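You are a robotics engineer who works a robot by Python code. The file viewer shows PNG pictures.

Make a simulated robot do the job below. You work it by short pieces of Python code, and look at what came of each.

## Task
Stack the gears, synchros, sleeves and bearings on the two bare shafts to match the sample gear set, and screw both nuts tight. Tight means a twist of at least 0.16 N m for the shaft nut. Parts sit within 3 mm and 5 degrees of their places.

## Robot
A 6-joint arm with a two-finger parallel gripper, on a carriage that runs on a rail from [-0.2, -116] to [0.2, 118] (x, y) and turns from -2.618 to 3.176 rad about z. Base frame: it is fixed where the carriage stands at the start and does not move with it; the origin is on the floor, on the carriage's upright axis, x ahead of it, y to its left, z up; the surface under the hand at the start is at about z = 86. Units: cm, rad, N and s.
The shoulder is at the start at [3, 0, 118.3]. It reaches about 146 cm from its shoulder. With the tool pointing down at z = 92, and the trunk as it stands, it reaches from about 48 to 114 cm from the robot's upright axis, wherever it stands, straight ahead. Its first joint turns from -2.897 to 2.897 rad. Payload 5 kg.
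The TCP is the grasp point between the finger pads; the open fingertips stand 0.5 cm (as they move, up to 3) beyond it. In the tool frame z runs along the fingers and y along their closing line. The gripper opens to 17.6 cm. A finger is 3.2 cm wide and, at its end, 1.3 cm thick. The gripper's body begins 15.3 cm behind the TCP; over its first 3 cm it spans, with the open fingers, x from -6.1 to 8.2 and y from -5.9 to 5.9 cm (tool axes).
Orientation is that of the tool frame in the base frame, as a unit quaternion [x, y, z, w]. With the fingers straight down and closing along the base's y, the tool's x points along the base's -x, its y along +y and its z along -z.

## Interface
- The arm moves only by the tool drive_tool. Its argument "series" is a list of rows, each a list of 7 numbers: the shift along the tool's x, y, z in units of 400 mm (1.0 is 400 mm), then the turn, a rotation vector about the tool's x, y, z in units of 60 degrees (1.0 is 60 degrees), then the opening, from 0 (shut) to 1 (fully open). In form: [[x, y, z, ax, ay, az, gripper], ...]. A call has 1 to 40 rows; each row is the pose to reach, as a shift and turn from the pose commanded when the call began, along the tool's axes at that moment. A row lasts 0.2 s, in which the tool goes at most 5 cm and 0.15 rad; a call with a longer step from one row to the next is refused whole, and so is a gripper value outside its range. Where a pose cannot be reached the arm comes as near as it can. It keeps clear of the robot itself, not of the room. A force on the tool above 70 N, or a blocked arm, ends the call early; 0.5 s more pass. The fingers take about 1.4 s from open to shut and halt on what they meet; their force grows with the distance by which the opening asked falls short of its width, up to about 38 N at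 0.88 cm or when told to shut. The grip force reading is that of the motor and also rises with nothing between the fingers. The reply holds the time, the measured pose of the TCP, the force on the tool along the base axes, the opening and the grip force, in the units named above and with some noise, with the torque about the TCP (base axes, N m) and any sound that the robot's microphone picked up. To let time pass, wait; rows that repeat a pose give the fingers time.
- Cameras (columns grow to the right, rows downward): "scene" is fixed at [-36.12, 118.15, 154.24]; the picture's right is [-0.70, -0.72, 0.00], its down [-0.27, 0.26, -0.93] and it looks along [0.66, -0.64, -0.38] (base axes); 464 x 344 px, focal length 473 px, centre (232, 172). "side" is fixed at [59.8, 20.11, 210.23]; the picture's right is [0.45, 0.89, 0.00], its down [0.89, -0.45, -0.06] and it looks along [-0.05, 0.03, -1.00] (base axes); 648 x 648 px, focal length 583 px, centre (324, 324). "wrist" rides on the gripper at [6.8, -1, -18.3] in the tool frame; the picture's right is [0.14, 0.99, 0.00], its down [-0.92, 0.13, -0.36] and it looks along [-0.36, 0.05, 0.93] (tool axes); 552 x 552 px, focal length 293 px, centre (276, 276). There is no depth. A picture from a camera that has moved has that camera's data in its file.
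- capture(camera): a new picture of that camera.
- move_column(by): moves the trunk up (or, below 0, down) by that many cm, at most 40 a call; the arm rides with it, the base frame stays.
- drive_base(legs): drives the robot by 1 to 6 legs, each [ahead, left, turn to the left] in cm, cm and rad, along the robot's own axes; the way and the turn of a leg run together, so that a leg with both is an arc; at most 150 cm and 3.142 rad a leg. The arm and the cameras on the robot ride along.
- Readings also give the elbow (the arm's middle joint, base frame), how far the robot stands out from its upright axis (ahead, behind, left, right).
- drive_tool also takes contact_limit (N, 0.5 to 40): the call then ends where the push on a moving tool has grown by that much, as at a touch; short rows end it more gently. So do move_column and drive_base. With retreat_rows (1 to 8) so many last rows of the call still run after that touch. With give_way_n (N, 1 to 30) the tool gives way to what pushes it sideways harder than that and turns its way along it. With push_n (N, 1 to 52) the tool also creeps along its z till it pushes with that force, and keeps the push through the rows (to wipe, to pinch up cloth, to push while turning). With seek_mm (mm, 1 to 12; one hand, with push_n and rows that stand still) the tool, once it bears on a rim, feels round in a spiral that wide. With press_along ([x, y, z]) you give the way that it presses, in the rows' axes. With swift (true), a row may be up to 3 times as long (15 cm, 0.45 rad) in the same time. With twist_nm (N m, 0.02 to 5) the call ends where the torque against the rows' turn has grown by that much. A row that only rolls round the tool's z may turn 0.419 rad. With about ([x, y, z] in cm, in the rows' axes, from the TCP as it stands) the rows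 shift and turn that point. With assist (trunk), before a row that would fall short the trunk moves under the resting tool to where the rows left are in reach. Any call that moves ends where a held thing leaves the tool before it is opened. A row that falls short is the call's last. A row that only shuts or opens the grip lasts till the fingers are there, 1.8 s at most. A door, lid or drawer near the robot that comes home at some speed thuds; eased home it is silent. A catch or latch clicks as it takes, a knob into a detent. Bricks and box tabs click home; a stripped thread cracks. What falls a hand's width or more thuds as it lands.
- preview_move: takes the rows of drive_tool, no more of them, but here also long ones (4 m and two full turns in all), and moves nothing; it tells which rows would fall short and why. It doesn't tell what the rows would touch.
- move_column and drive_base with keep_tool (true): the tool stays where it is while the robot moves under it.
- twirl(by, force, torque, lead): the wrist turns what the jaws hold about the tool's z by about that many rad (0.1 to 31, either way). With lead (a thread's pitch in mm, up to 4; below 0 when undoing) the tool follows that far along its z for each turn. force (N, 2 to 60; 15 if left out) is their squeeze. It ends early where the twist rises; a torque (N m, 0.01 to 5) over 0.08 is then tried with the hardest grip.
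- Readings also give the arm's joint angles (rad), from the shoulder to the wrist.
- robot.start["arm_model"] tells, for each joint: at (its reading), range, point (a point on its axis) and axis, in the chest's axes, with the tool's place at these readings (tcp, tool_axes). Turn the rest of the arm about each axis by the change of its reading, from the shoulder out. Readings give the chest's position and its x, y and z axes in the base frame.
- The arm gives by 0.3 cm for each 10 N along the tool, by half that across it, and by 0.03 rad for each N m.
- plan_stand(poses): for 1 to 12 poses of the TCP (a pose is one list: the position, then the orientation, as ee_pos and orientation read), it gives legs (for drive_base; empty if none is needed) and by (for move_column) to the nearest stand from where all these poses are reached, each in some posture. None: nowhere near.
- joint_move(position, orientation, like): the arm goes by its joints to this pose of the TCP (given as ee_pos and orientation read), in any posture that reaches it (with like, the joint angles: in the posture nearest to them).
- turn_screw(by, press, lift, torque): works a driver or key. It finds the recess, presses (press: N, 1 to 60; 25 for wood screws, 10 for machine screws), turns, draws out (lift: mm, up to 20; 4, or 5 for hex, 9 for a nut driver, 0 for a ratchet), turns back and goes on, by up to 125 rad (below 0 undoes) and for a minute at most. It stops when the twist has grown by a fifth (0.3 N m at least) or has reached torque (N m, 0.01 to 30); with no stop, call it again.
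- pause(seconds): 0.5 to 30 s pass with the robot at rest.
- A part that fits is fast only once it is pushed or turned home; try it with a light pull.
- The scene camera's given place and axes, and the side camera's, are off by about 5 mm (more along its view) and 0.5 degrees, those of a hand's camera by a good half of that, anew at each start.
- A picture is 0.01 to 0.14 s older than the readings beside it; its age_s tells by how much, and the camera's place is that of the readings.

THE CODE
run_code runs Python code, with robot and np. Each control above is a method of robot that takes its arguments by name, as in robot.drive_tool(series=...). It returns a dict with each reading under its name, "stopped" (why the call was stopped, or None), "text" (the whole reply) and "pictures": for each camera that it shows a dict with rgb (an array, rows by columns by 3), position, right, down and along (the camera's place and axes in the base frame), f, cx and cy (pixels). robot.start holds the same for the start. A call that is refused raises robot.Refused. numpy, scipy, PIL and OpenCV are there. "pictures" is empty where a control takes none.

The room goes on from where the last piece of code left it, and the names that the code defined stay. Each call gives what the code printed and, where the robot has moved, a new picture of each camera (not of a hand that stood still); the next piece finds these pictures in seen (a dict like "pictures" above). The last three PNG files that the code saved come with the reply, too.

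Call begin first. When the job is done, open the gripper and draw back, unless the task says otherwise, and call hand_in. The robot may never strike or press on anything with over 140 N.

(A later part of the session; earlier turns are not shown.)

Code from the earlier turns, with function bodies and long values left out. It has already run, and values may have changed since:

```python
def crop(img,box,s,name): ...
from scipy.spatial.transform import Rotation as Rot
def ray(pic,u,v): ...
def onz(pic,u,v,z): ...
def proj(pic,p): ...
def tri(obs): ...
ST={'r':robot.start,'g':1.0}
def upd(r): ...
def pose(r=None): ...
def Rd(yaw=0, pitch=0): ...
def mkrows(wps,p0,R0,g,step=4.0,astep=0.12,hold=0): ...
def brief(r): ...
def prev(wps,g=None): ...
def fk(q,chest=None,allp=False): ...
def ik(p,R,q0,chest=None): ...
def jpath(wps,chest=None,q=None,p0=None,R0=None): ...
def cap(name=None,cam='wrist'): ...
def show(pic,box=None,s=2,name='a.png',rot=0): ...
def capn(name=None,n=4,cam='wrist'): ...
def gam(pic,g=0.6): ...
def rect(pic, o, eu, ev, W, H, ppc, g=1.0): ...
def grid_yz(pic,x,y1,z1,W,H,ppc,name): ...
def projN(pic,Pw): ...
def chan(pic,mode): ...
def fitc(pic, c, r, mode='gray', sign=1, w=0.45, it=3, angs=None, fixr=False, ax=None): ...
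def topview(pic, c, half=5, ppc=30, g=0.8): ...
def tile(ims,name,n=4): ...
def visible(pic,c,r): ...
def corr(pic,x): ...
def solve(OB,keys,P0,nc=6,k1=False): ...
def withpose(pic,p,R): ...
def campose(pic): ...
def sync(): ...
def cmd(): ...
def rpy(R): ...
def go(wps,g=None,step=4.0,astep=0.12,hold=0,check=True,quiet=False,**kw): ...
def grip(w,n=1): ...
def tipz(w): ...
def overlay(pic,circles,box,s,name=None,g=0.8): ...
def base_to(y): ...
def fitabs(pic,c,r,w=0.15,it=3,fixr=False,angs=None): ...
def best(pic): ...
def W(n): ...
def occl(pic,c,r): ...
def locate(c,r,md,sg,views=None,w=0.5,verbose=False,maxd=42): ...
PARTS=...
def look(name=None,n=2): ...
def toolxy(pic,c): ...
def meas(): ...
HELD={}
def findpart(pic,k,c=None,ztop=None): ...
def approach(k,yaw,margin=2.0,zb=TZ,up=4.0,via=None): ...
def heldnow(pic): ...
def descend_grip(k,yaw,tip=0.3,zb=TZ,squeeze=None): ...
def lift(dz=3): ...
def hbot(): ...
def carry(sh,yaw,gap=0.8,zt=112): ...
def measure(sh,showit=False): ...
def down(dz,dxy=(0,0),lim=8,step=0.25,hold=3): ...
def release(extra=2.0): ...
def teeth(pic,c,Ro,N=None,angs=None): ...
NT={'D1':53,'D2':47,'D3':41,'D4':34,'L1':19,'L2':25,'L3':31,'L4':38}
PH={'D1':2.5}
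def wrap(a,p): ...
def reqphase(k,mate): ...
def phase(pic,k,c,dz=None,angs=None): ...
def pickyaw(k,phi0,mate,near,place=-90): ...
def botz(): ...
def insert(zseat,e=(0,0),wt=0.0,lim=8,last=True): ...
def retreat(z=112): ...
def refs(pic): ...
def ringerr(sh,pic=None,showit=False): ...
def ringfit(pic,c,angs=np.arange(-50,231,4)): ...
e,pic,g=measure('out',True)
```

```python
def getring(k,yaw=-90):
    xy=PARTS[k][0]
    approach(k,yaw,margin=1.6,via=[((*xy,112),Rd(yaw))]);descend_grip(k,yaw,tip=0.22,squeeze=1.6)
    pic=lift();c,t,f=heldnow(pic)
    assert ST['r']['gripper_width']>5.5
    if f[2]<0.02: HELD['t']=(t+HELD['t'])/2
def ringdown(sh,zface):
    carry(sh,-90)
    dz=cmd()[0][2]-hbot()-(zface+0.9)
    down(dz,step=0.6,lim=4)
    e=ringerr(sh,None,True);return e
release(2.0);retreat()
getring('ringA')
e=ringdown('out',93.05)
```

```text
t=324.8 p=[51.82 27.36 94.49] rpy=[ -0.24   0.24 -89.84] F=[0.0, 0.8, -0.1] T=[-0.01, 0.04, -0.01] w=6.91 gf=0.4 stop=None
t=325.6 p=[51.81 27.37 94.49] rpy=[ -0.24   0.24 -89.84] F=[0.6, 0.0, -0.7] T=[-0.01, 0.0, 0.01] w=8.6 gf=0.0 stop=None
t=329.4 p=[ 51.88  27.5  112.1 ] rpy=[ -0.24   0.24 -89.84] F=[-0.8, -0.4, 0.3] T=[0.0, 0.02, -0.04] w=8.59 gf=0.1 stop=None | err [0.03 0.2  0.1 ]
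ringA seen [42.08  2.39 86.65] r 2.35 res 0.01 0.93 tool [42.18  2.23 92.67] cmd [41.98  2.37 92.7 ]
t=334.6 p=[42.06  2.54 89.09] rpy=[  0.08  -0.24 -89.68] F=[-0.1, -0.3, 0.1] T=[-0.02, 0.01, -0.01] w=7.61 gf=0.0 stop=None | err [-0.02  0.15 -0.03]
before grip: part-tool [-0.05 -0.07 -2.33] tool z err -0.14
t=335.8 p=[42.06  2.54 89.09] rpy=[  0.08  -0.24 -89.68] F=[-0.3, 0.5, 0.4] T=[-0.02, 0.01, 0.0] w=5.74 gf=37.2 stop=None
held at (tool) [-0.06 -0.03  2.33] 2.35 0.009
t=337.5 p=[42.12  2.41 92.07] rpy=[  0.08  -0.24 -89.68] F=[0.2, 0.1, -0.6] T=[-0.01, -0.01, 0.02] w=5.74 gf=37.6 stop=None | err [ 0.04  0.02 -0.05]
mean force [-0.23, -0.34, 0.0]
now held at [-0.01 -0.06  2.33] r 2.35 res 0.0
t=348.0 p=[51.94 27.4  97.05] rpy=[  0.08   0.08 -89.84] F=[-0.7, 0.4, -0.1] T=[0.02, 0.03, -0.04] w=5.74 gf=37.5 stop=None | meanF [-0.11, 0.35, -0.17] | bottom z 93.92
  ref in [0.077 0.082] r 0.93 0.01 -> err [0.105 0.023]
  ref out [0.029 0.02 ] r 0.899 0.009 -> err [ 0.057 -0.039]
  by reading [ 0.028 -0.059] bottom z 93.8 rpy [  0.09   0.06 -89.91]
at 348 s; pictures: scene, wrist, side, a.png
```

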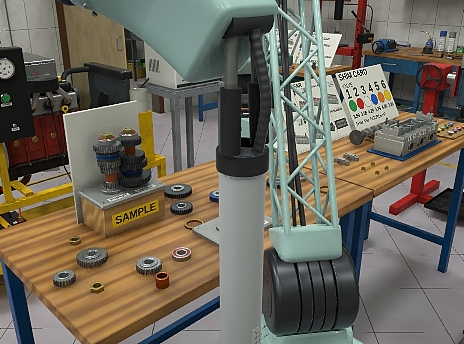

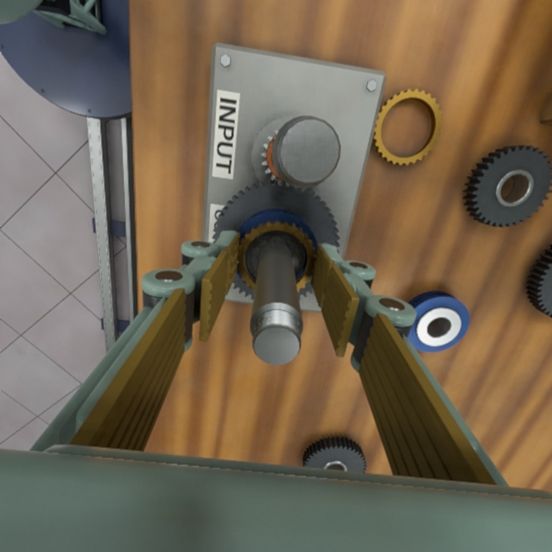

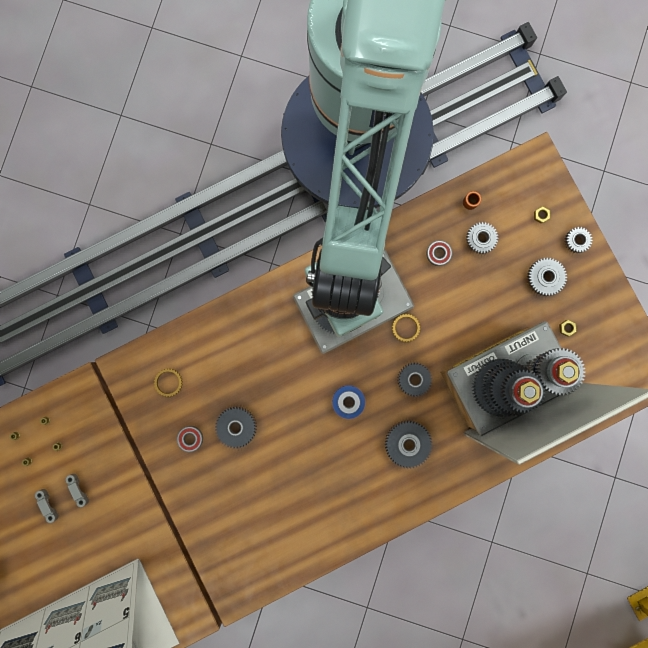

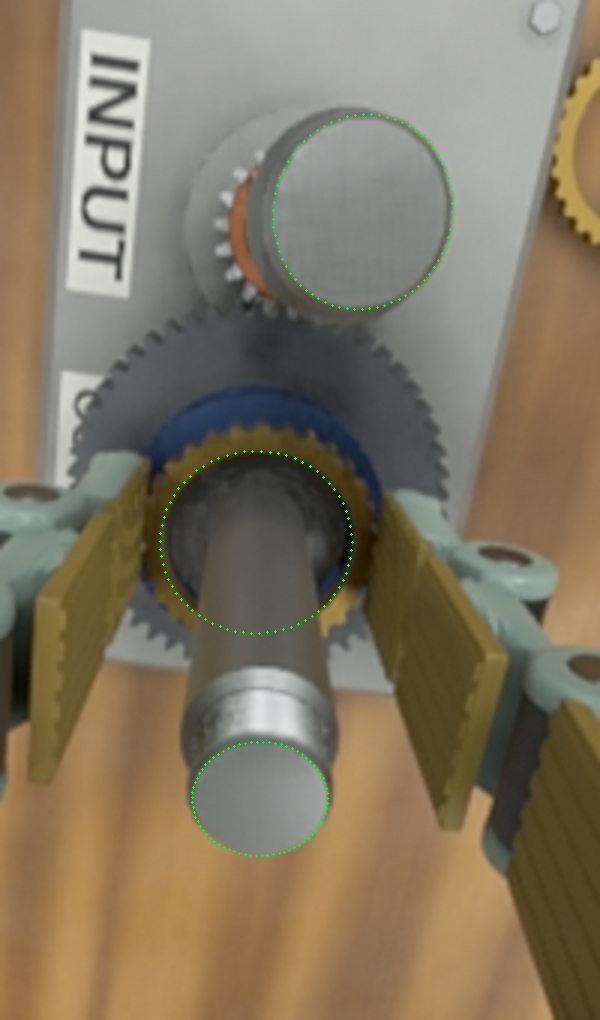

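```python
def ringseat(sh,e,zface):
    r=down(1.3,tuple(e),lim=4,step=0.06)
    pic=look('seat');print('bottom z',round(best(pic)[0][2]-hbot(),2),'expected',zface);e=ringerr(sh,pic)
    show(gam(pic,0.8),(210,190,340,320),7,'b.png');return e
e=ringseat('out',(0.06,-0.03),93.05)
```

```text
t=352.1 p=[52.13 27.31 96.28] rpy=[  0.08   0.08 -89.84] F=[0.7, -0.2, -0.4] T=[0.0, 0.02, 0.01] w=5.74 gf=37.5 stop=stopped in row 18: the force on the tool changed by a | meanF None | bottom z 93.15
bottom z 93.06 expected 93.05
  ref in [0.005 0.043] r 0.922 0.02 -> err [-0.12   0.095]
  ref out [ 0.148 -0.109] r 0.905 0.009 -> err [ 0.024 -0.057]
  by reading [-0.125  0.052] bottom z 93.06 rpy [  0.08   0.04 -89.91]
at 352 s; pictures: scene, wrist, side, b.png
```

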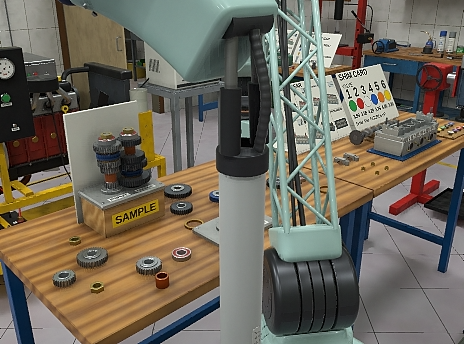

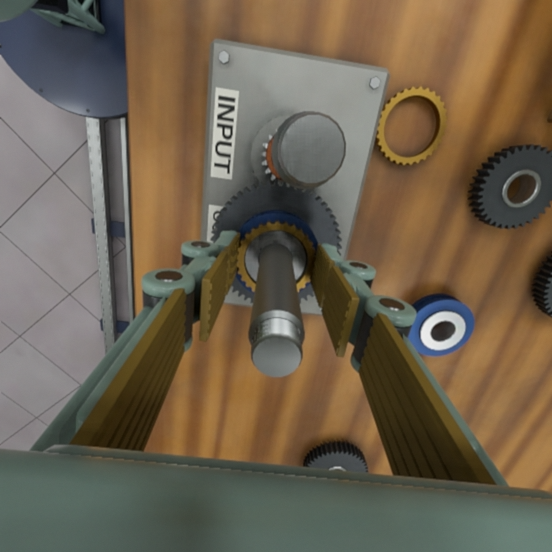

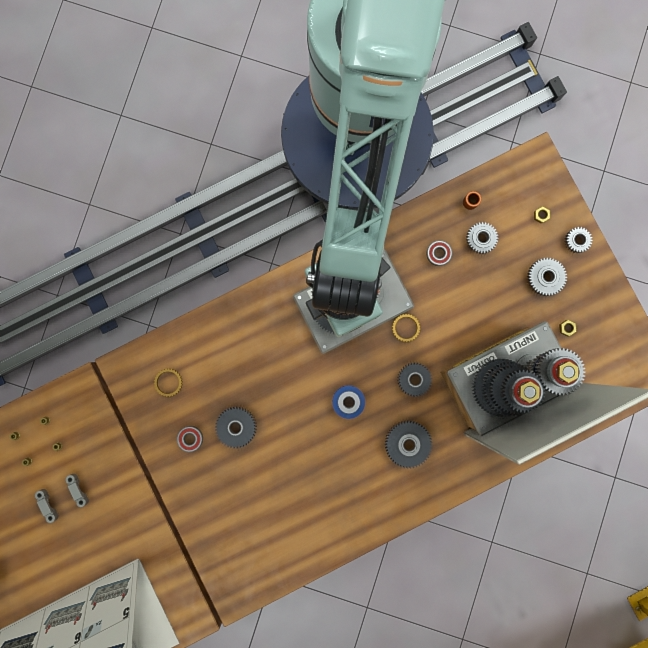

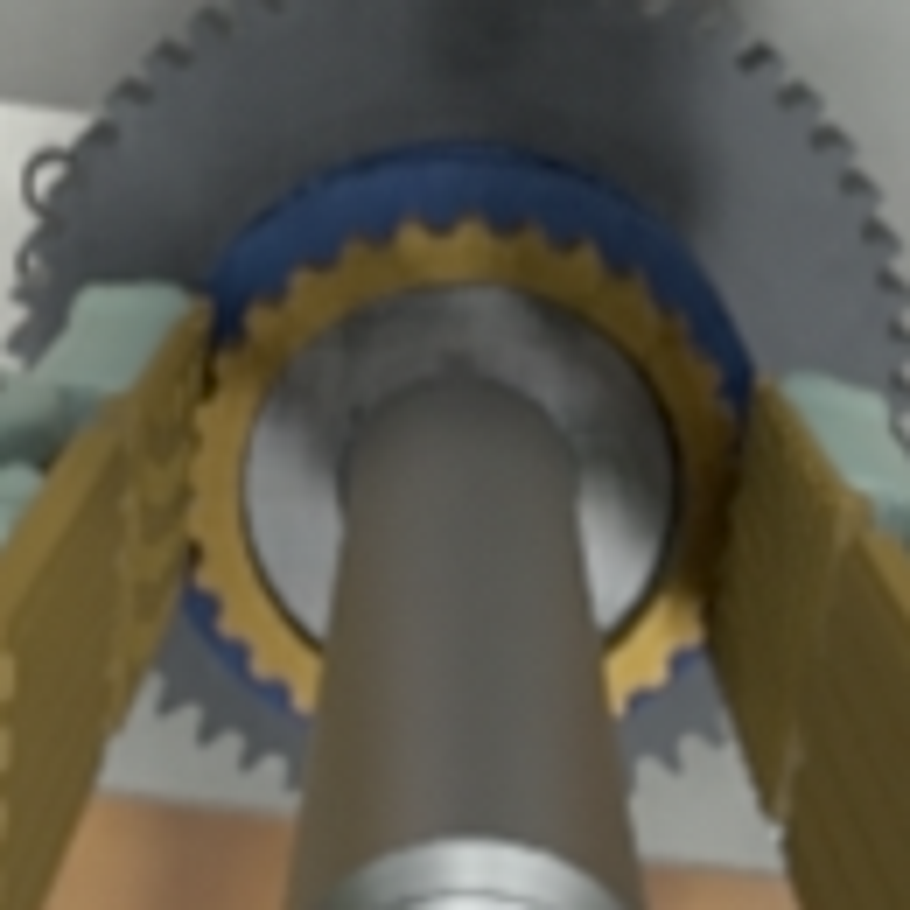

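```python
release(2.0);retreat()
def Rh(tilt=90,roll=0):
    return Rot.from_euler('x',-tilt,degrees=True)*Rd(-90)*Rot.from_euler('z',roll,degrees=True)
for by in (62.6,92):
  for cz in (106.2,118):
    ch=[0.1,by,cz];q,_=ik(np.array([52,45,115.]),Rd(-90),np.array([0.3,0.3,0,2,0,0.8,1.2]),ch)
    print('base',by,cz,q.round(2))
    for t,p in ((20,(52,45,114)),(45,(52,45,113)),(70,(52,45,112)),(90,(52,45,111)),(90,(52,45,100)),(90,(52,35.7,100)),(90,(52,35.7,109))):
        q,c=ik(np.array(p,float),Rh(t),q,ch);print('  ',t,p,q.round(2),round(c,3),fk(q,ch,True)[[3,5]].round(0).tolist())
for k in ('L2','slvB','L4'):
    print(k,prev([((*PARTS[k][0],112),Rd(-90)),((*PARTS[k][0],89),Rd(-90))]))
```

```text
t=352.9 p=[52.13 27.31 96.28] rpy=[  0.08   0.08 -89.84] F=[0.4, 0.4, -0.4] T=[0.0, -0.05, 0.01] w=6.06 gf=0.1 stop=None
t=353.9 p=[52.13 27.31 96.28] rpy=[  0.08   0.08 -89.84] F=[0.7, -0.2, -0.8] T=[-0.01, -0.01, -0.02] w=7.79 gf=0.0 stop=None
t=357.5 p=[ 52.05  27.52 111.93] rpy=[  0.08   0.08 -89.84] F=[0.2, 0.1, -0.4] T=[0.02, 0.01, 0.02] w=7.79 gf=0.0 stop=None | err [-0.12  0.22 -0.07]
base 62.6 106.2 [ 0.35  0.09  0.    2.07 -0.    0.99  1.23]
   20 (52, 45, 114) [ 0.13  0.08  0.    2.16 -0.44  0.91  1.72] 0.0 [[12.0, 61.0, 171.0], [52.0, 56.0, 145.0]]
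   45 (52, 45, 113) [-0.12  0.17  0.    2.27 -0.93  1.07  2.32] 0.0 [[18.0, 64.0, 169.0], [52.0, 69.0, 137.0]]
   70 (52, 45, 112) [-0.27  0.38  0.    2.36 -1.19  1.35  2.74] 0.0 [[30.0, 70.0, 165.0], [52.0, 76.0, 123.0]]
   90 (52, 45, 111) [-0.31  0.61  0.    2.4  -1.26  1.61  3.02] 0.0 [[42.0, 75.0, 157.0], [52.0, 78.0, 111.0]]
   90 (52, 45, 100) [-0.31  0.82  0.    2.4  -1.26  1.55  3.22] 0.0 [[51.0, 78.0, 147.0], [52.0, 78.0, 100.0]]
   90 (52, 35.7, 100) [-0.13  0.82  0.    2.44 -1.44  1.56  3.26] 0.0 [[53.0, 69.0, 147.0], [52.0, 69.0, 100.0]]
   90 (52, 35.7, 109) [-0.13  0.64  0.    2.45 -1.44  1.58  3.09] 0.0 [[45.0, 68.0, 156.0], [52.0, 69.0, 109.0]]
base 62.6 118 [ 0.35  0.2   0.    2.22 -0.    0.72  1.23]
   20 (52, 45, 114) [ 0.13  0.21  0.    2.3  -0.58  0.67  1.91] 0.0 [[21.0, 60.0, 181.0], [52.0, 56.0, 145.0]]
   45 (52, 45, 113) [-0.12  0.34  0.    2.38 -1.09  0.91  2.61] 0.0 [[29.0, 66.0, 178.0], [52.0, 69.0, 137.0]]
   70 (52, 45, 112) [-0.27  0.59  0.    2.41 -1.25  1.26  3.01] 0.0 [[42.0, 73.0, 169.0], [52.0, 76.0, 123.0]]
   90 (52, 45, 111) [-0.31  0.84  0.    2.4  -1.26  1.54  3.23] 0.0 [[52.0, 78.0, 158.0], [52.0, 78.0, 111.0]]
   90 (52, 45, 100) [-0.31  1.04  0.    2.34 -1.27  1.5   3.38] 0.0 [[59.0, 80.0, 147.0], [52.0, 78.0, 100.0]]
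   90 (52, 35.7, 100) [-0.13  1.05  0.    2.38 -1.45  1.53  3.43] 0.0 [[61.0, 70.0, 146.0], [52.0, 69.0, 100.0]]
   90 (52, 35.7, 109) [-0.13  0.88  0.    2.43 -1.44  1.55  3.31] 0.0 [[55.0, 69.0, 156.0], [52.0, 69.0, 109.0]]
base 92 106.2 [ 0.77  0.31  0.    1.75 -0.    1.08  0.81]
   20 (52, 45, 114) [ 0.63  0.23  0.    1.95 -0.4   0.79  1.2 ] 0.0 [[19.0, 81.0, 168.0], [52.0, 56.0, 145.0]]
   45 (52, 45, 113) [ 0.45  0.23  0.    2.17 -1.2   0.75  2.06] 0.0 [[21.0, 84.0, 168.0], [52.0, 69.0, 137.0]]
   70 (52, 45, 112) [ 0.31  0.38  0.    2.35 -1.71  1.13  2.71] 0.0 [[30.0, 83.0, 165.0], [52.0, 76.0, 123.0]]
   90 (52, 45, 111) [ 0.27  0.6   0.    2.42 -1.84  1.54  3.02] 0.0 [[42.0, 81.0, 157.0], [52.0, 78.0, 111.0]]
   90 (52, 45, 100) [ 0.27  0.82  0.    2.41 -1.84  1.6   3.23] 0.0 [[52.0, 78.0, 147.0], [52.0, 78.0, 100.0]]
   90 (52, 35.7, 100) [ 0.44  0.82  0.    2.34 -2.01  1.58  3.16] 0.0 [[49.0, 70.0, 147.0], [52.0, 69.0, 100.0]]
   90 (52, 35.7, 109) [ 0.44  0.65  0.    2.35 -2.01  1.51  3.02] 0.0 [[42.0, 74.0, 155.0], [52.0, 69.0, 109.0]]
base 92 118 [ 0.77  0.4   0.    1.89 -0.    0.85  0.81]
   20 (52, 45, 114) [ 0.63  0.34  0.    2.08 -0.53  0.58  1.37] 0.0 [[24.0, 77.0, 178.0], [52.0, 56.0, 145.0]]
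   45 (52, 45, 113) [ 0.45  0.39  0.    2.28 -1.49  0.69  2.45] 0.0 [[29.0, 80.0, 176.0], [52.0, 69.0, 137.0]]
   70 (52, 45, 112) [ 0.31  0.59  0.    2.4  -1.83  1.18  2.99] 0.0 [[41.0, 80.0, 169.0], [52.0, 76.0, 123.0]]
   90 (52, 45, 111) [ 0.27  0.84  0.    2.41 -1.84  1.6   3.24] 0.0 [[52.0, 78.0, 158.0], [52.0, 78.0, 111.0]]
   90 (52, 45, 100) [ 0.27  1.05  0.    2.35 -1.84  1.64  3.39] 0.0 [[59.0, 76.0, 147.0], [52.0, 78.0, 100.0]]
   90 (52, 35.7, 100) [ 0.44  1.04  0.    2.29 -2.    1.65  3.31] 0.0 [[56.0, 67.0, 147.0], [52.0, 69.0, 100.0]]
   90 (52, 35.7, 109) [ 0.44  0.87  0.    2.33 -2.01  1.6   3.2 ] 0.0 [[51.0, 70.0, 156.0], [52.0, 69.0, 109.0]]
L2 every row is in reach
slvB every row is in reach
L4 every row is in reach
at 358 s; pictures: scene, wrist, side
```

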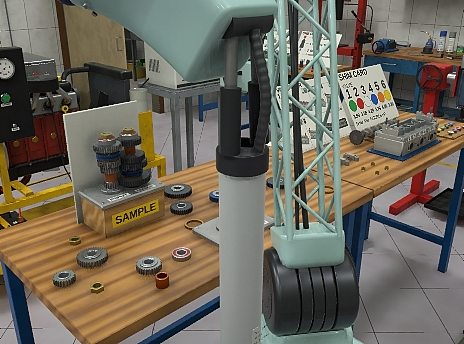

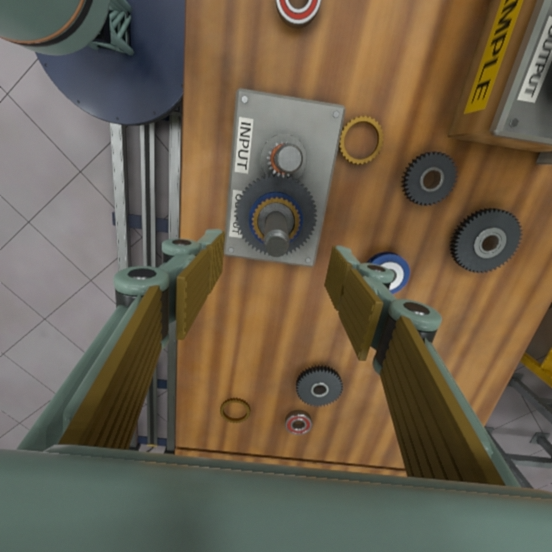

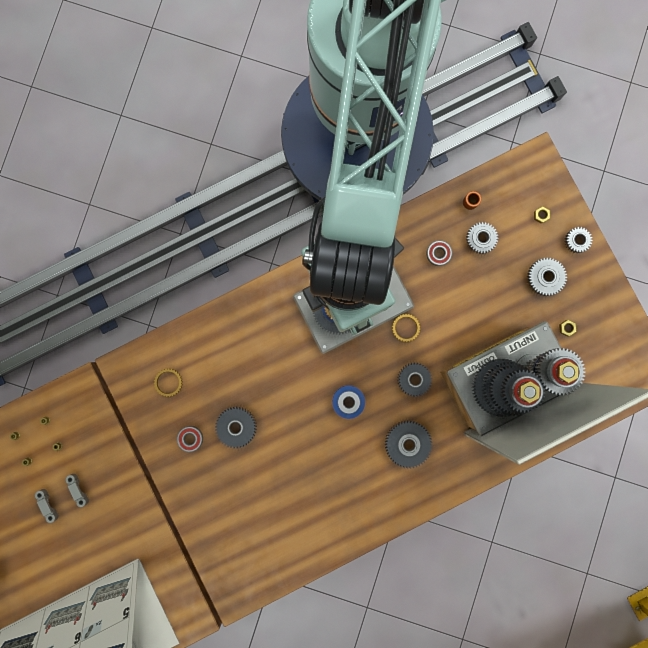

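```python
def getpart(k,yaw=-90,tip=0.3,margin=1.6,mate=None,place=-90,zt=112,via=None):
    xy=PARTS[k][0]
    pic=approach(k,yaw,margin=margin,via=(via or [])+[((*xy,zt),Rd(yaw))])
    if k in NT:
        f=findpart(pic,k);ph=phase(pic,k,f[0],dz=DZ.get(k));print('phase',ph)
        if mate:
            yaw=pickyaw(k,ph[1],mate,yaw,place);print('pick yaw',yaw);go([(cmd()[0],Rd(yaw))],quiet=True,check=False)
        PH[k]=(ph[1]+place-yaw)%(360/NT[k])
    descend_grip(k,yaw,tip=tip)
    pic=lift();wt=-ST['r']['mean force'][2];HELD['wt']=wt
    return pic
DZ={}
getpart('L2')
carry('in',-90)
e,pic,g=measure('in',True)
```

```text
L2 seen [62.16 79.44 87.85] r 1.25 res 0.01 1.0 tool [62.2  79.5  93.56] cmd [62.24 79.5  93.92]
phase (25, np.float64(0.8952209351306188), np.float64(33.1))
t=364.6 p=[62.16 79.51 89.26] rpy=[  0.08   0.08 -89.84] F=[0.0, 0.1, -0.1] T=[0.0, 0.0, -0.01] w=6.95 gf=0.0 stop=None | err [-0.    0.07  0.02]
before grip: part-tool [ 0.01 -0.04 -1.27] tool z err -0.11
t=365.8 p=[62.16 79.51 89.26] rpy=[  0.16  -0.   -89.84] F=[0.0, 1.0, 0.1] T=[-0.01, -0.05, 0.01] w=4.84 gf=37.4 stop=None
held at (tool) [-0.04 -0.02  1.27] 1.26 0.01
t=367.5 p=[62.2  79.39 92.38] rpy=[  0.08   0.08 -89.84] F=[-0.5, -0.4, -2.3] T=[0.0, 0.01, 0.02] w=4.84 gf=38.0 stop=None | err [ 0.04 -0.05  0.14]
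mean force [-0.06, -0.01, -1.39]
now held at [ 0.02 -0.    1.27] r 1.27 res 0.01
held [0.01 0.   1.27] r 1.22 | ref shift [-0.02  0.04] r 0.89 0.01 | err vis [-0.01 -0.04] err read [ 0.01 -0.08] | z 109.09 rpy [ -0.17  -0.19 -90.38]
at 374 s; pictures: scene, wrist, side, a.png
```

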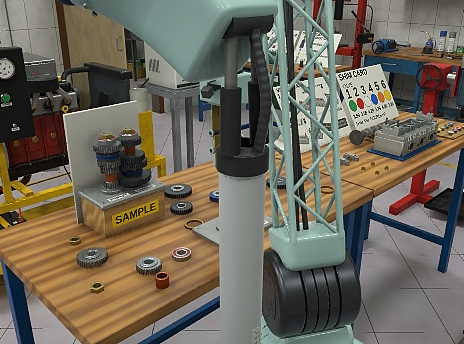

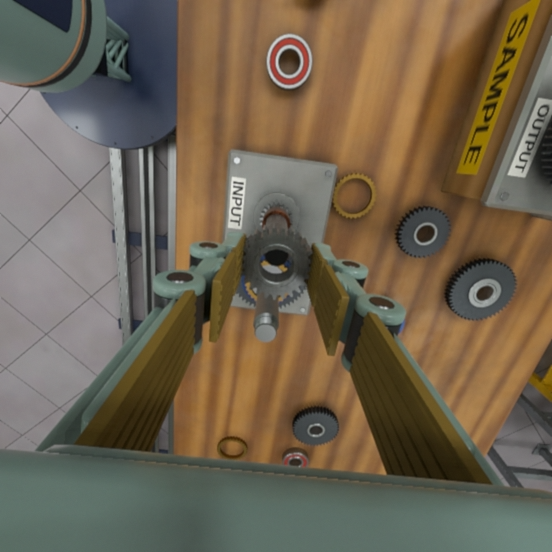

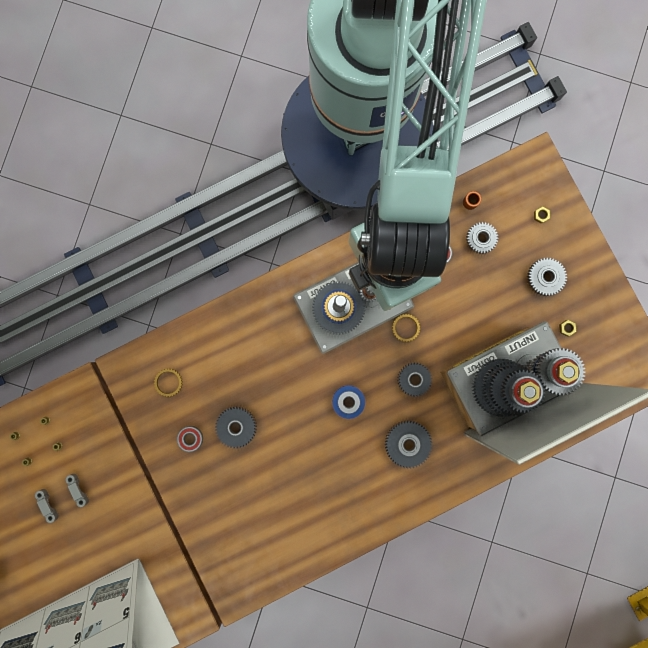

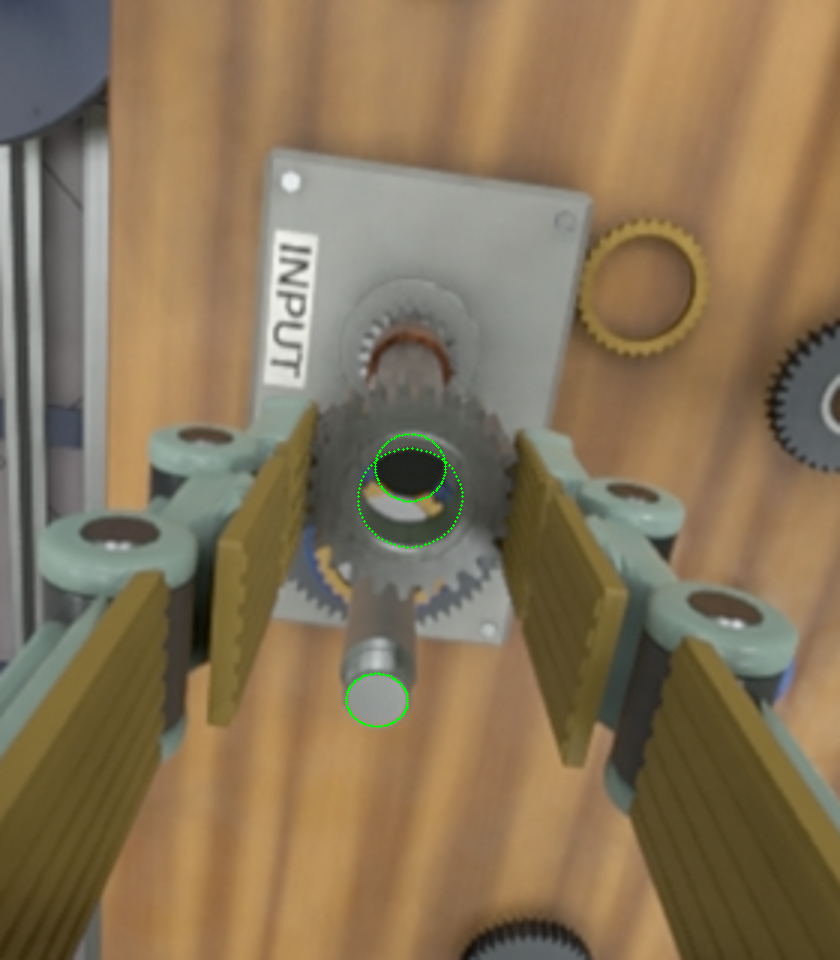

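```python
r=insert(93.65,e)
zb=best(W('seat'))[0][2]-hbot();assert r['stopped'] and abs(zb-93.65)<0.3
release(2.0);retreat()
getpart('slvB',tip=0.5,margin=2.0)
carry('in',-90)
e,pic,g=measure('in',True)
```

```text
t=377.1 p=[ 51.95  34.63 107.27] rpy=[ -0.16  -0.16 -90.32] F=[0.2, 0.6, -1.2] T=[-0.01, -0.03, -0.03] w=4.84 gf=37.9 stop=None | meanF [-0.18, 0.13, -1.9] | bottom z 104.0
t=379.9 p=[ 52.06  34.58 105.4 ] rpy=[ -0.16  -0.16 -90.32] F=[0.6, 0.8, -1.3] T=[-0.02, 0.0, 0.02] w=4.84 gf=37.7 stop=None | meanF [0.38, -0.26, -1.94] | bottom z 102.13
t=383.1 p=[52.12 34.55 99.39] rpy=[ -0.16  -0.16 -90.32] F=[0.2, 0.4, -1.8] T=[-0.02, 0.02, 0.01] w=4.84 gf=37.5 stop=None | meanF [0.0, -0.35, -1.93] | bottom z 96.12
t=384.7 p=[52.11 34.57 97.58] rpy=[ -0.08  -0.08 -90.32] F=[0.9, 0.5, -1.4] T=[-0.02, -0.01, 0.0] w=4.84 gf=37.6 stop=None | meanF [-0.24, 0.74, -1.45] | bottom z 94.31
t=387.6 p=[51.98 34.56 97.07] rpy=[  0.    -0.16 -90.32] F=[-0.4, -0.3, -1.8] T=[-0.02, -0.04, 0.0] w=4.84 gf=37.4 stop=stopped in row 12: the force on the tool changed b | meanF None | bottom z 93.8
SEAT bottom z 93.68 expected 93.65 stopped True
t=388.2 p=[51.98 34.56 97.08] rpy=[  0.    -0.16 -90.32] F=[0.9, -0.5, 0.4] T=[0.02, 0.03, 0.02] w=5.19 gf=0.2 stop=None
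t=389.0 p=[51.98 34.56 97.07] rpy=[  0.    -0.16 -90.32] F=[-0.4, 0.1, -0.5] T=[0.01, -0.02, 0.03] w=6.79 gf=0.0 stop=None
t=392.5 p=[ 51.91  34.65 112.07] rpy=[  0.    -0.16 -90.32] F=[-0.2, 0.1, 0.0] T=[-0.02, -0.03, -0.01] w=6.79 gf=0.0 stop=None | err [-0.12  0.06  0.07]
slvB seen [44.43 63.13 88.65] r 1.24 res 0.01 1.0 tool [44.28 63.1  94.44] cmd [44.3  63.14 94.75]
t=398.5 p=[44.34 63.18 89.46] rpy=[  0.16  -0.   -89.84] F=[-0.2, 0.7, 0.1] T=[-0.01, -0.01, 0.0] w=5.16 gf=0.1 stop=None | err [-0.09  0.05  0.01]
before grip: part-tool [ 0.08  0.09 -0.72] tool z err -0.08
t=399.7 p=[44.34 63.18 89.46] rpy=[  0.16  -0.   -89.84] F=[-0.4, 0.2, -0.6] T=[0.01, -0.01, 0.01] w=3.29 gf=38.0 stop=None
held at (tool) [ 0.1  -0.02  0.72] 1.22 0.01
t=401.4 p=[44.47 63.22 92.48] rpy=[  0.16  -0.   -89.84] F=[-0.9, -0.2, -1.1] T=[0.01, -0.03, -0.01] w=3.29 gf=37.7 stop=None | err [0.04 0.09 0.03]
mean force [0.22, 0.22, -0.7]
now held at [ 0.28 -0.06  0.72] r 1.38 res 0.018
held [ 0.13 -0.04  0.72] r 1.19 | ref shift [ 0.08 -0.01] r 0.9 0.01 | err vis [0.02 0.05] err read [-0.06  0.06] | z 109.55 rpy [  0.15  -0.04 -89.92]
at 407 s; pictures: scene, wrist, side, a.png
```

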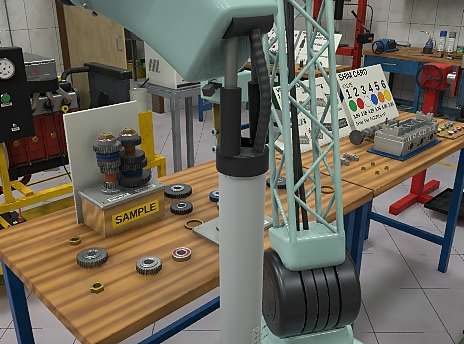

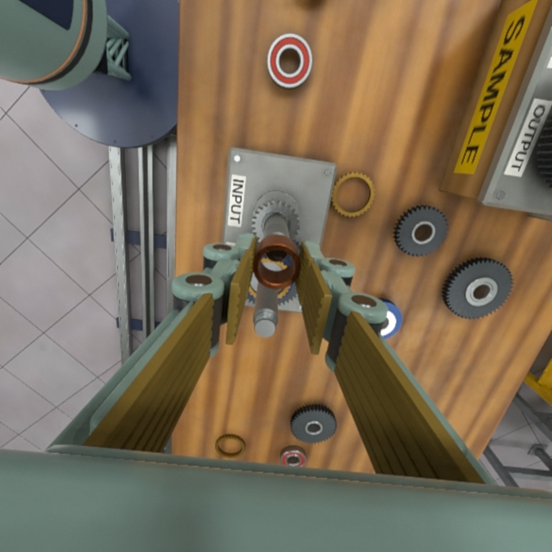

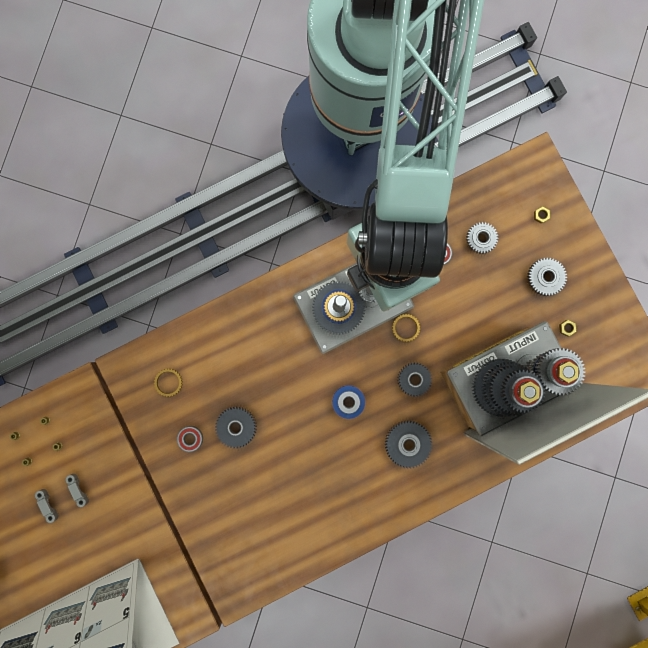

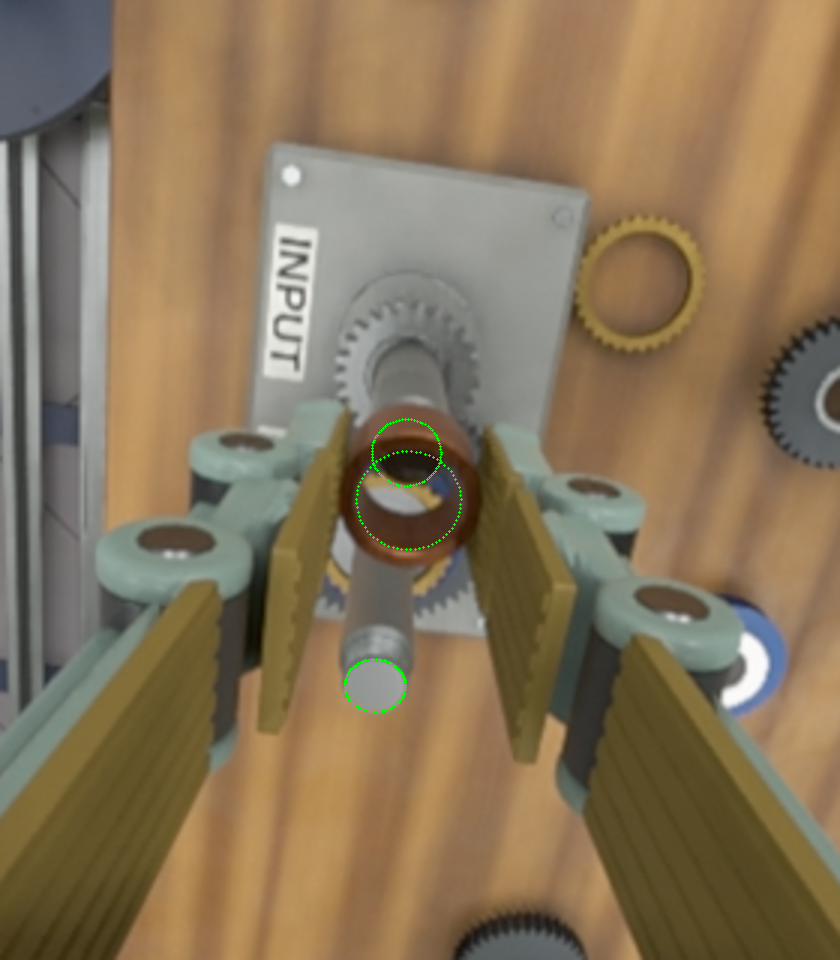

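```python
r=insert(95.68,e)
zb=best(W('seat'))[0][2]-hbot();assert r['stopped'] and abs(zb-95.68)<0.3
release(2.4);retreat()
getpart('L4',via=[((56,66,112),Rd(-90))])
go([((58,68,95),None)],step=2)
carry('in',-90)
e,pic,g=measure('in',True)
```

```text
t=409.5 p=[ 52.04  34.38 107.63] rpy=[  0.16  -0.   -89.84] F=[0.0, -0.8, -0.8] T=[0.01, 0.02, 0.01] w=3.29 gf=37.3 stop=None | meanF [0.01, -0.52, -0.86] | bottom z 104.11
t=412.3 p=[ 51.97  34.45 105.71] rpy=[  0.16  -0.   -89.84] F=[0.5, 0.6, -0.8] T=[-0.01, -0.02, -0.04] w=3.29 gf=38.0 stop=None | meanF [0.16, 0.35, -1.18] | bottom z 102.19
t=415.5 p=[52.09 34.49 99.92] rpy=[  0.16  -0.   -89.84] F=[-1.1, -0.1, -0.5] T=[0.0, -0.02, 0.01] w=3.29 gf=37.6 stop=None | meanF [0.13, -0.06, -0.83] | bottom z 96.4
t=417.9 p=[52.01 34.45 99.36] rpy=[  0.16  -0.   -89.84] F=[-0.3, -0.4, 0.7] T=[0.0, 0.01, -0.01] w=3.29 gf=38.0 stop=stopped in row 9: the force on the tool changed by a | meanF None | bottom z 95.84
SEAT bottom z 95.73 expected 95.68 stopped True
t=418.6 p=[52.01 34.45 99.36] rpy=[  0.16  -0.   -89.84] F=[0.3, -0.4, 0.3] T=[0.0, 0.01, 0.01] w=3.56 gf=0.0 stop=None
t=419.6 p=[51.98 34.41 99.36] rpy=[  0.16  -0.   -89.84] F=[-0.7, -0.1, -0.2] T=[0.02, 0.01, -0.04] w=5.67 gf=0.0 stop=None
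t=423.0 p=[ 52.22  34.42 111.86] rpy=[  0.08  -0.08 -89.84] F=[0.0, -0.3, 0.4] T=[0.05, -0.01, 0.0] w=5.67 gf=0.0 stop=None | err [ 0.18  0.04 -0.14]
L4 seen [66.07 69.69 88.05] r 1.23 res 0.019 1.0 tool [66.18 69.66 93.79] cmd [66.1  69.72 93.96]
phase (38, np.float64(3.403547482672004), np.float64(19.2))
t=429.4 p=[66.01 69.74 89.28] rpy=[ -0.08   0.24 -89.84] F=[1.8, -0.1, -0.3] T=[0.02, 0.01, 0.0] w=9.6 gf=0.0 stop=None | err [-0.06  0.05  0.14]
before grip: part-tool [ 0.05  0.02 -1.08] tool z err -0.01
t=430.6 p=[66.03 69.74 89.29] rpy=[  0.     0.16 -89.84] F=[1.4, 1.3, 0.3] T=[0.07, -0.01, -0.01] w=7.36 gf=37.4 stop=None
held at (tool) [ 0.02 -0.02  1.09] 1.23 0.019
t=432.3 p=[66.12 69.72 92.11] rpy=[ -0.08   0.24 -89.84] F=[-0.3, 0.0, -5.4] T=[0.01, -0.02, 0.0] w=7.36 gf=37.6 stop=None | err [ 0.05  0.03 -0.03]
mean force [0.32, -0.15, -4.84]
now held at [-0.02 -0.05  1.09] r 1.27 res 0.019
t=433.8 p=[57.97 68.14 95.13] rpy=[  0.     0.16 -89.84] F=[0.8, 0.3, -4.6] T=[0.01, 0.08, -0.01] w=7.36 gf=37.7 stop=None | err [-0.03  0.14  0.13]
held [0.01 0.03 1.09] r 1.24 | ref shift [ 0.08 -0.01] r 0.9 0.01 | err vis [ 0.09 -0.05] err read [ 0.01 -0.04] | z 109.3 rpy [ -0.1    0.05 -89.94]
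at 439 s; pictures: scene, wrist, side, a.png
```

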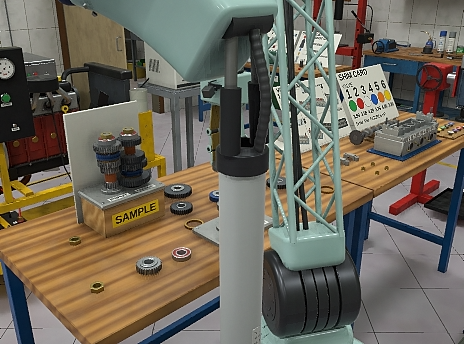

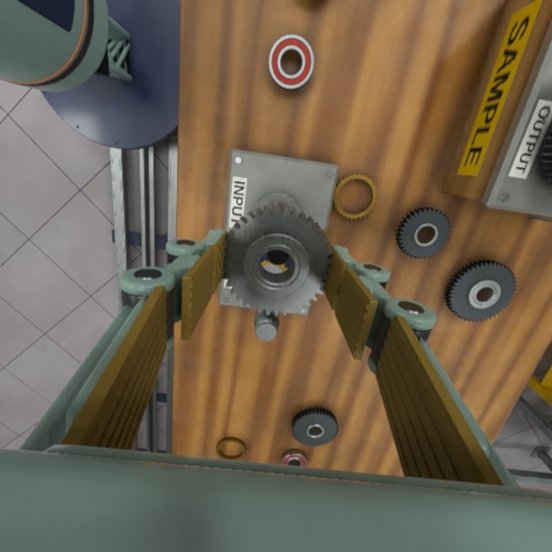

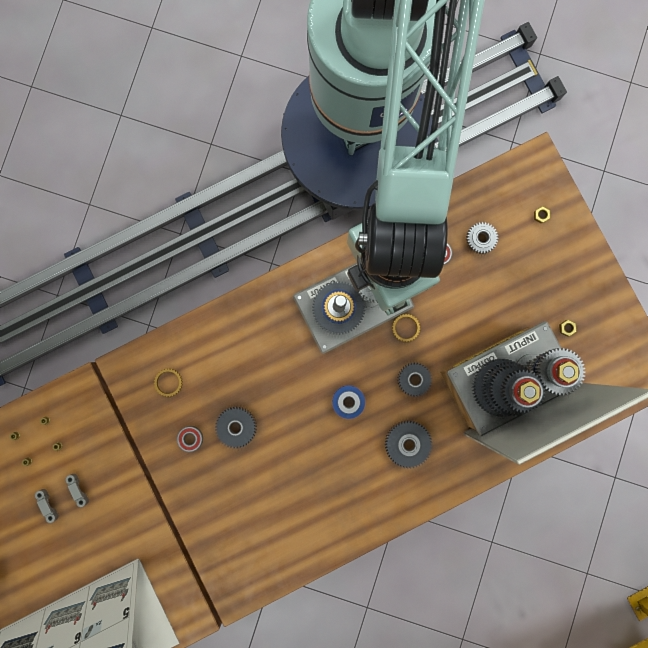

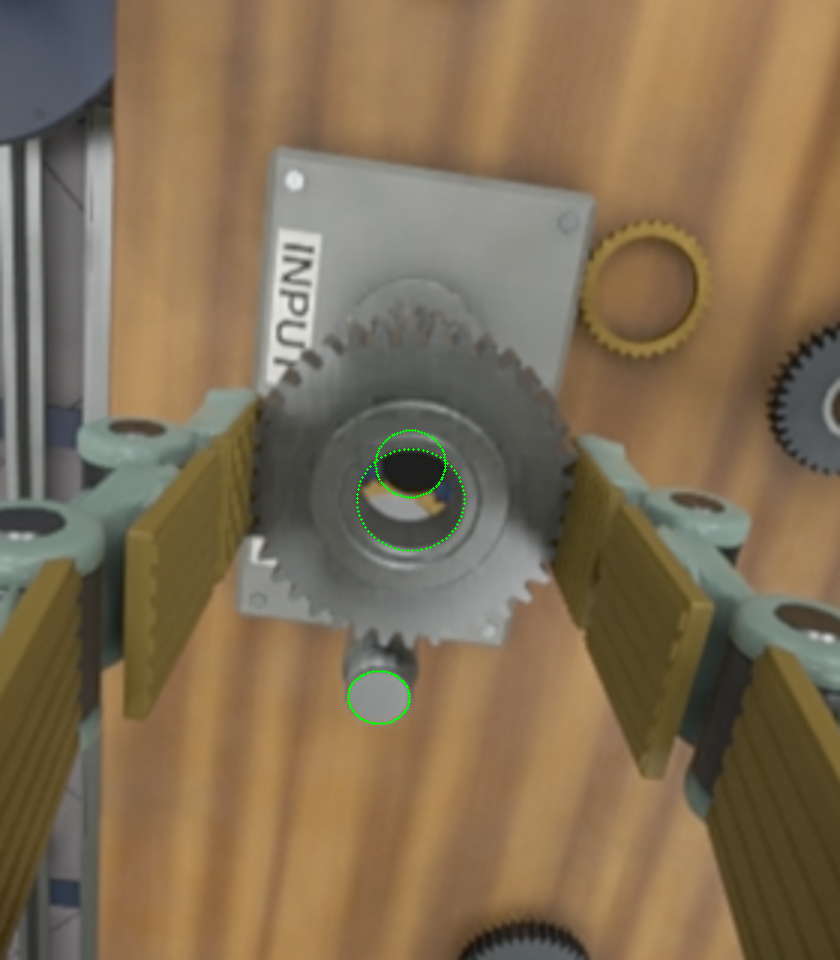

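```python
r=insert(98.5,e,wt=6)
zb=best(W('seat'))[0][2]-hbot();assert r['stopped'] and abs(zb-98.5)<0.3
release(2.4);retreat()
def Rh(tilt=90,yaw=90):
    return Rot.from_euler('x',-tilt,degrees=True)*Rd(yaw)
ch=[0.1,62.6,126];q,_=ik(np.array([55,48,125.]),Rd(-90),np.array([0.3,0.3,0,2,0,0.8,1.2]),ch);print(q.round(2))
for t,yw,p in ((0,0,(55,48,125)),(0,45,(55,48,125)),(20,70,(55,48,122)),(45,90,(54,47,118)),(70,90,(53,46,114)),(90,90,(52,45,110)),(90,90,(52,45,99.5)),(90,90,(52,35.7,99.5)),(90,90,(52,35.7,110)),(90,180,(52,35.7,112)),(90,270,(52,35.7,112)),(90,270,(52,35.7,99.5)),(90,270,(52,45,99.5))):
    q,c=ik(np.array(p,float),Rh(t,yw),q,ch);print('  ',t,yw,p,q.round(2),round(c,3),fk(q,ch,True)[[3,5]].round(0).tolist())
```

```text
t=442.2 p=[ 52.04  34.45 107.32] rpy=[ -0.08   0.08 -89.84] F=[-0.5, 0.0, -4.4] T=[0.04, -0.01, 0.01] w=7.36 gf=37.8 stop=None | meanF [-0.08, -0.06, -5.47] | bottom z 104.03
t=445.0 p=[ 52.01  34.55 105.33] rpy=[ -0.08   0.08 -89.84] F=[0.1, -0.6, -5.4] T=[-0.02, -0.02, -0.02] w=7.36 gf=37.4 stop=None | meanF [-0.4, 0.44, -5.45] | bottom z 102.04
t=447.0 p=[ 52.03  34.48 102.41] rpy=[ -0.08   0.08 -89.84] F=[-0.4, 0.3, -6.0] T=[0.0, 0.02, -0.02] w=7.36 gf=37.6 stop=None | meanF [-0.68, 0.58, -5.52] | bottom z 99.12
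t=449.2 p=[ 52.04  34.4  101.9 ] rpy=[ -0.24   0.08 -89.84] F=[0.0, 1.8, -4.9] T=[0.03, -0.02, -0.03] w=7.36 gf=37.4 stop=stopped in row 9: the force on the tool changed  | meanF None | bottom z 98.61
SEAT bottom z 98.49 expected 98.5 stopped True
t=450.0 p=[ 52.05  34.39 101.91] rpy=[ -0.08   0.08 -89.84] F=[0.0, -0.3, 0.3] T=[0.02, 0.01, -0.02] w=7.59 gf=0.3 stop=None
t=450.8 p=[ 52.05  34.39 101.9 ] rpy=[ -0.08   0.08 -89.84] F=[0.1, 0.2, 0.0] T=[0.01, 0.0, -0.01] w=9.81 gf=0.1 stop=None
t=453.7 p=[ 52.05  34.54 112.07] rpy=[  0.     0.   -89.84] F=[0.5, 0.4, 0.0] T=[-0.02, 0.03, 0.01] w=9.81 gf=0.1 stop=None | err [-0.04  0.12  0.07]
[ 0.27  0.21  0.    2.16 -0.    0.78  1.3 ]
   0 0 (55, 48, 125) [ 0.27  0.21  0.    2.16 -0.    0.78 -0.27] 0.0 [[20.0, 58.0, 189.0], [55.0, 48.0, 158.0]]
   0 45 (55, 48, 125) [ 0.27  0.21  0.    2.16 -0.    0.78 -1.06] 0.0 [[20.0, 58.0, 189.0], [55.0, 48.0, 158.0]]
   20 70 (55, 48, 122) [ 0.06  0.24  0.    2.25 -0.55  0.71 -0.85] 0.0 [[23.0, 61.0, 188.0], [55.0, 59.0, 153.0]]
   45 90 (54, 47, 118) [-0.15  0.41  0.    2.36 -1.1   0.9  -0.48] 0.0 [[33.0, 67.0, 184.0], [54.0, 71.0, 142.0]]
   70 90 (53, 46, 114) [-0.29  0.71  0.    2.39 -1.27  1.23 -0.04] 0.0 [[47.0, 76.0, 172.0], [53.0, 77.0, 125.0]]
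   90 90 (52, 45, 110) [-0.31  1.01  0.    2.36 -1.27  1.5   0.21] 0.0 [[58.0, 80.0, 157.0], [52.0, 78.0, 110.0]]
   90 90 (52, 45, 99.5) [-0.31  1.2   0.    2.27 -1.28  1.47  0.31] 0.0 [[62.0, 82.0, 146.0], [52.0, 78.0, 100.0]]
   90 90 (52, 35.7, 99.5) [-0.13  1.21  0.    2.31 -1.45  1.52  0.37] 0.0 [[65.0, 71.0, 145.0], [52.0, 69.0, 100.0]]
   90 90 (52, 35.7, 110) [-0.13  1.01  0.    2.4  -1.45  1.54  0.27] 0.0 [[60.0, 70.0, 157.0], [52.0, 69.0, 110.0]]
   90 180 (52, 35.7, 112) [-0.13  0.97  0.    2.41 -1.44  1.54 -1.33] 0.0 [[59.0, 70.0, 159.0], [52.0, 69.0, 112.0]]
   90 270 (52, 35.7, 112) [-0.13  0.97  0.    2.41 -1.44  1.54 -2.9 ] 0.0 [[59.0, 70.0, 159.0], [52.0, 69.0, 112.0]]
   90 270 (52, 35.7, 99.5) [-0.13  1.21  0.    2.31 -1.45  1.52 -2.77] 0.0 [[65.0, 71.0, 145.0], [52.0, 69.0, 99.0]]
   90 270 (52, 45, 99.5) [-0.31  1.2   0.    2.27 -1.28  1.47 -2.83] 0.0 [[62.0, 82.0, 146.0], [52.0, 78.0, 99.0]]
at 454 s; pictures: scene, wrist, side
```

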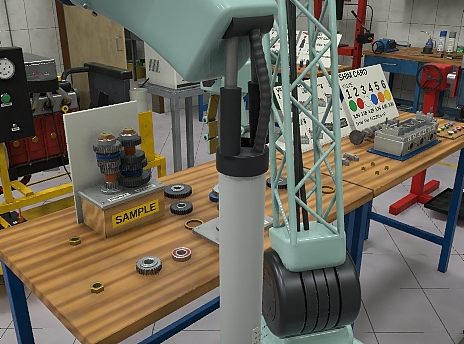

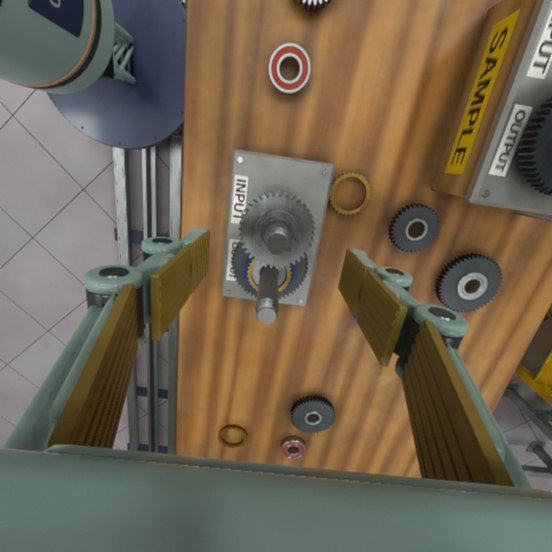

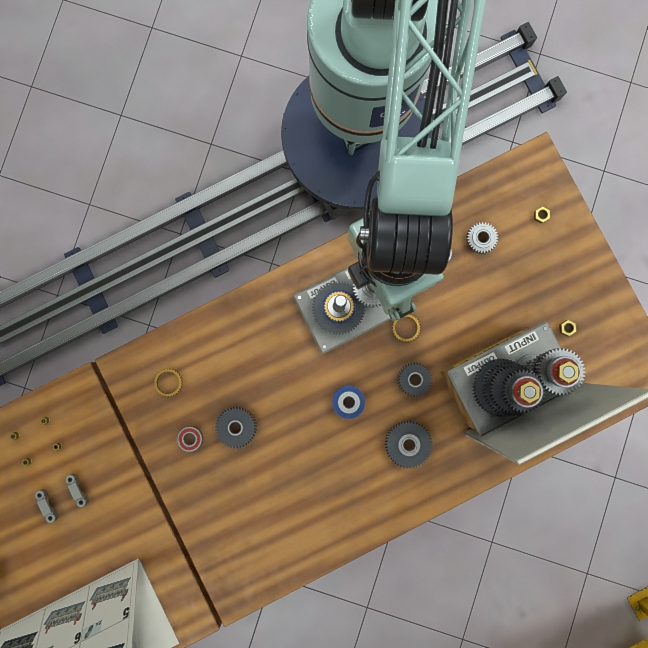

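```python
def tolevel():
    go([((55,48,113),Rd(-45)),((55,48,113),Rd(0))],quiet=True)
    dz=130-ST['r']['chest position'][2]
    r=upd(robot.move_column(by=float(dz)));sync();print(r['chest position'])
    go([((55,48,128),Rh(0,45)),((55,48,124),Rh(20,70)),((54,48,120),Rh(45,90)),((53,48,116),Rh(70,90)),((52,47,113),Rh(90,90))],astep=0.1,hold=2)
    print(ST['r']['joint angles'])
tolevel()
pic=look('h0');show(pic,(100,60,450,410),3,'a.png')
```

```text
[0.07, 62.63, 129.83]
t=466.7 p=[ 52.06  47.07 113.  ] rpy=[-26.62  89.74  63.49] F=[0.3, 0.3, -0.3] T=[-0.07, 0.0, -0.04] w=9.81 gf=0.2 stop=None | err [0.06 0.07 0.  ]
[-0.337, 1.018, 0.0, 2.34, -1.237, 1.494, 0.208]
at 467 s; pictures: scene, wrist, side, a.png
```

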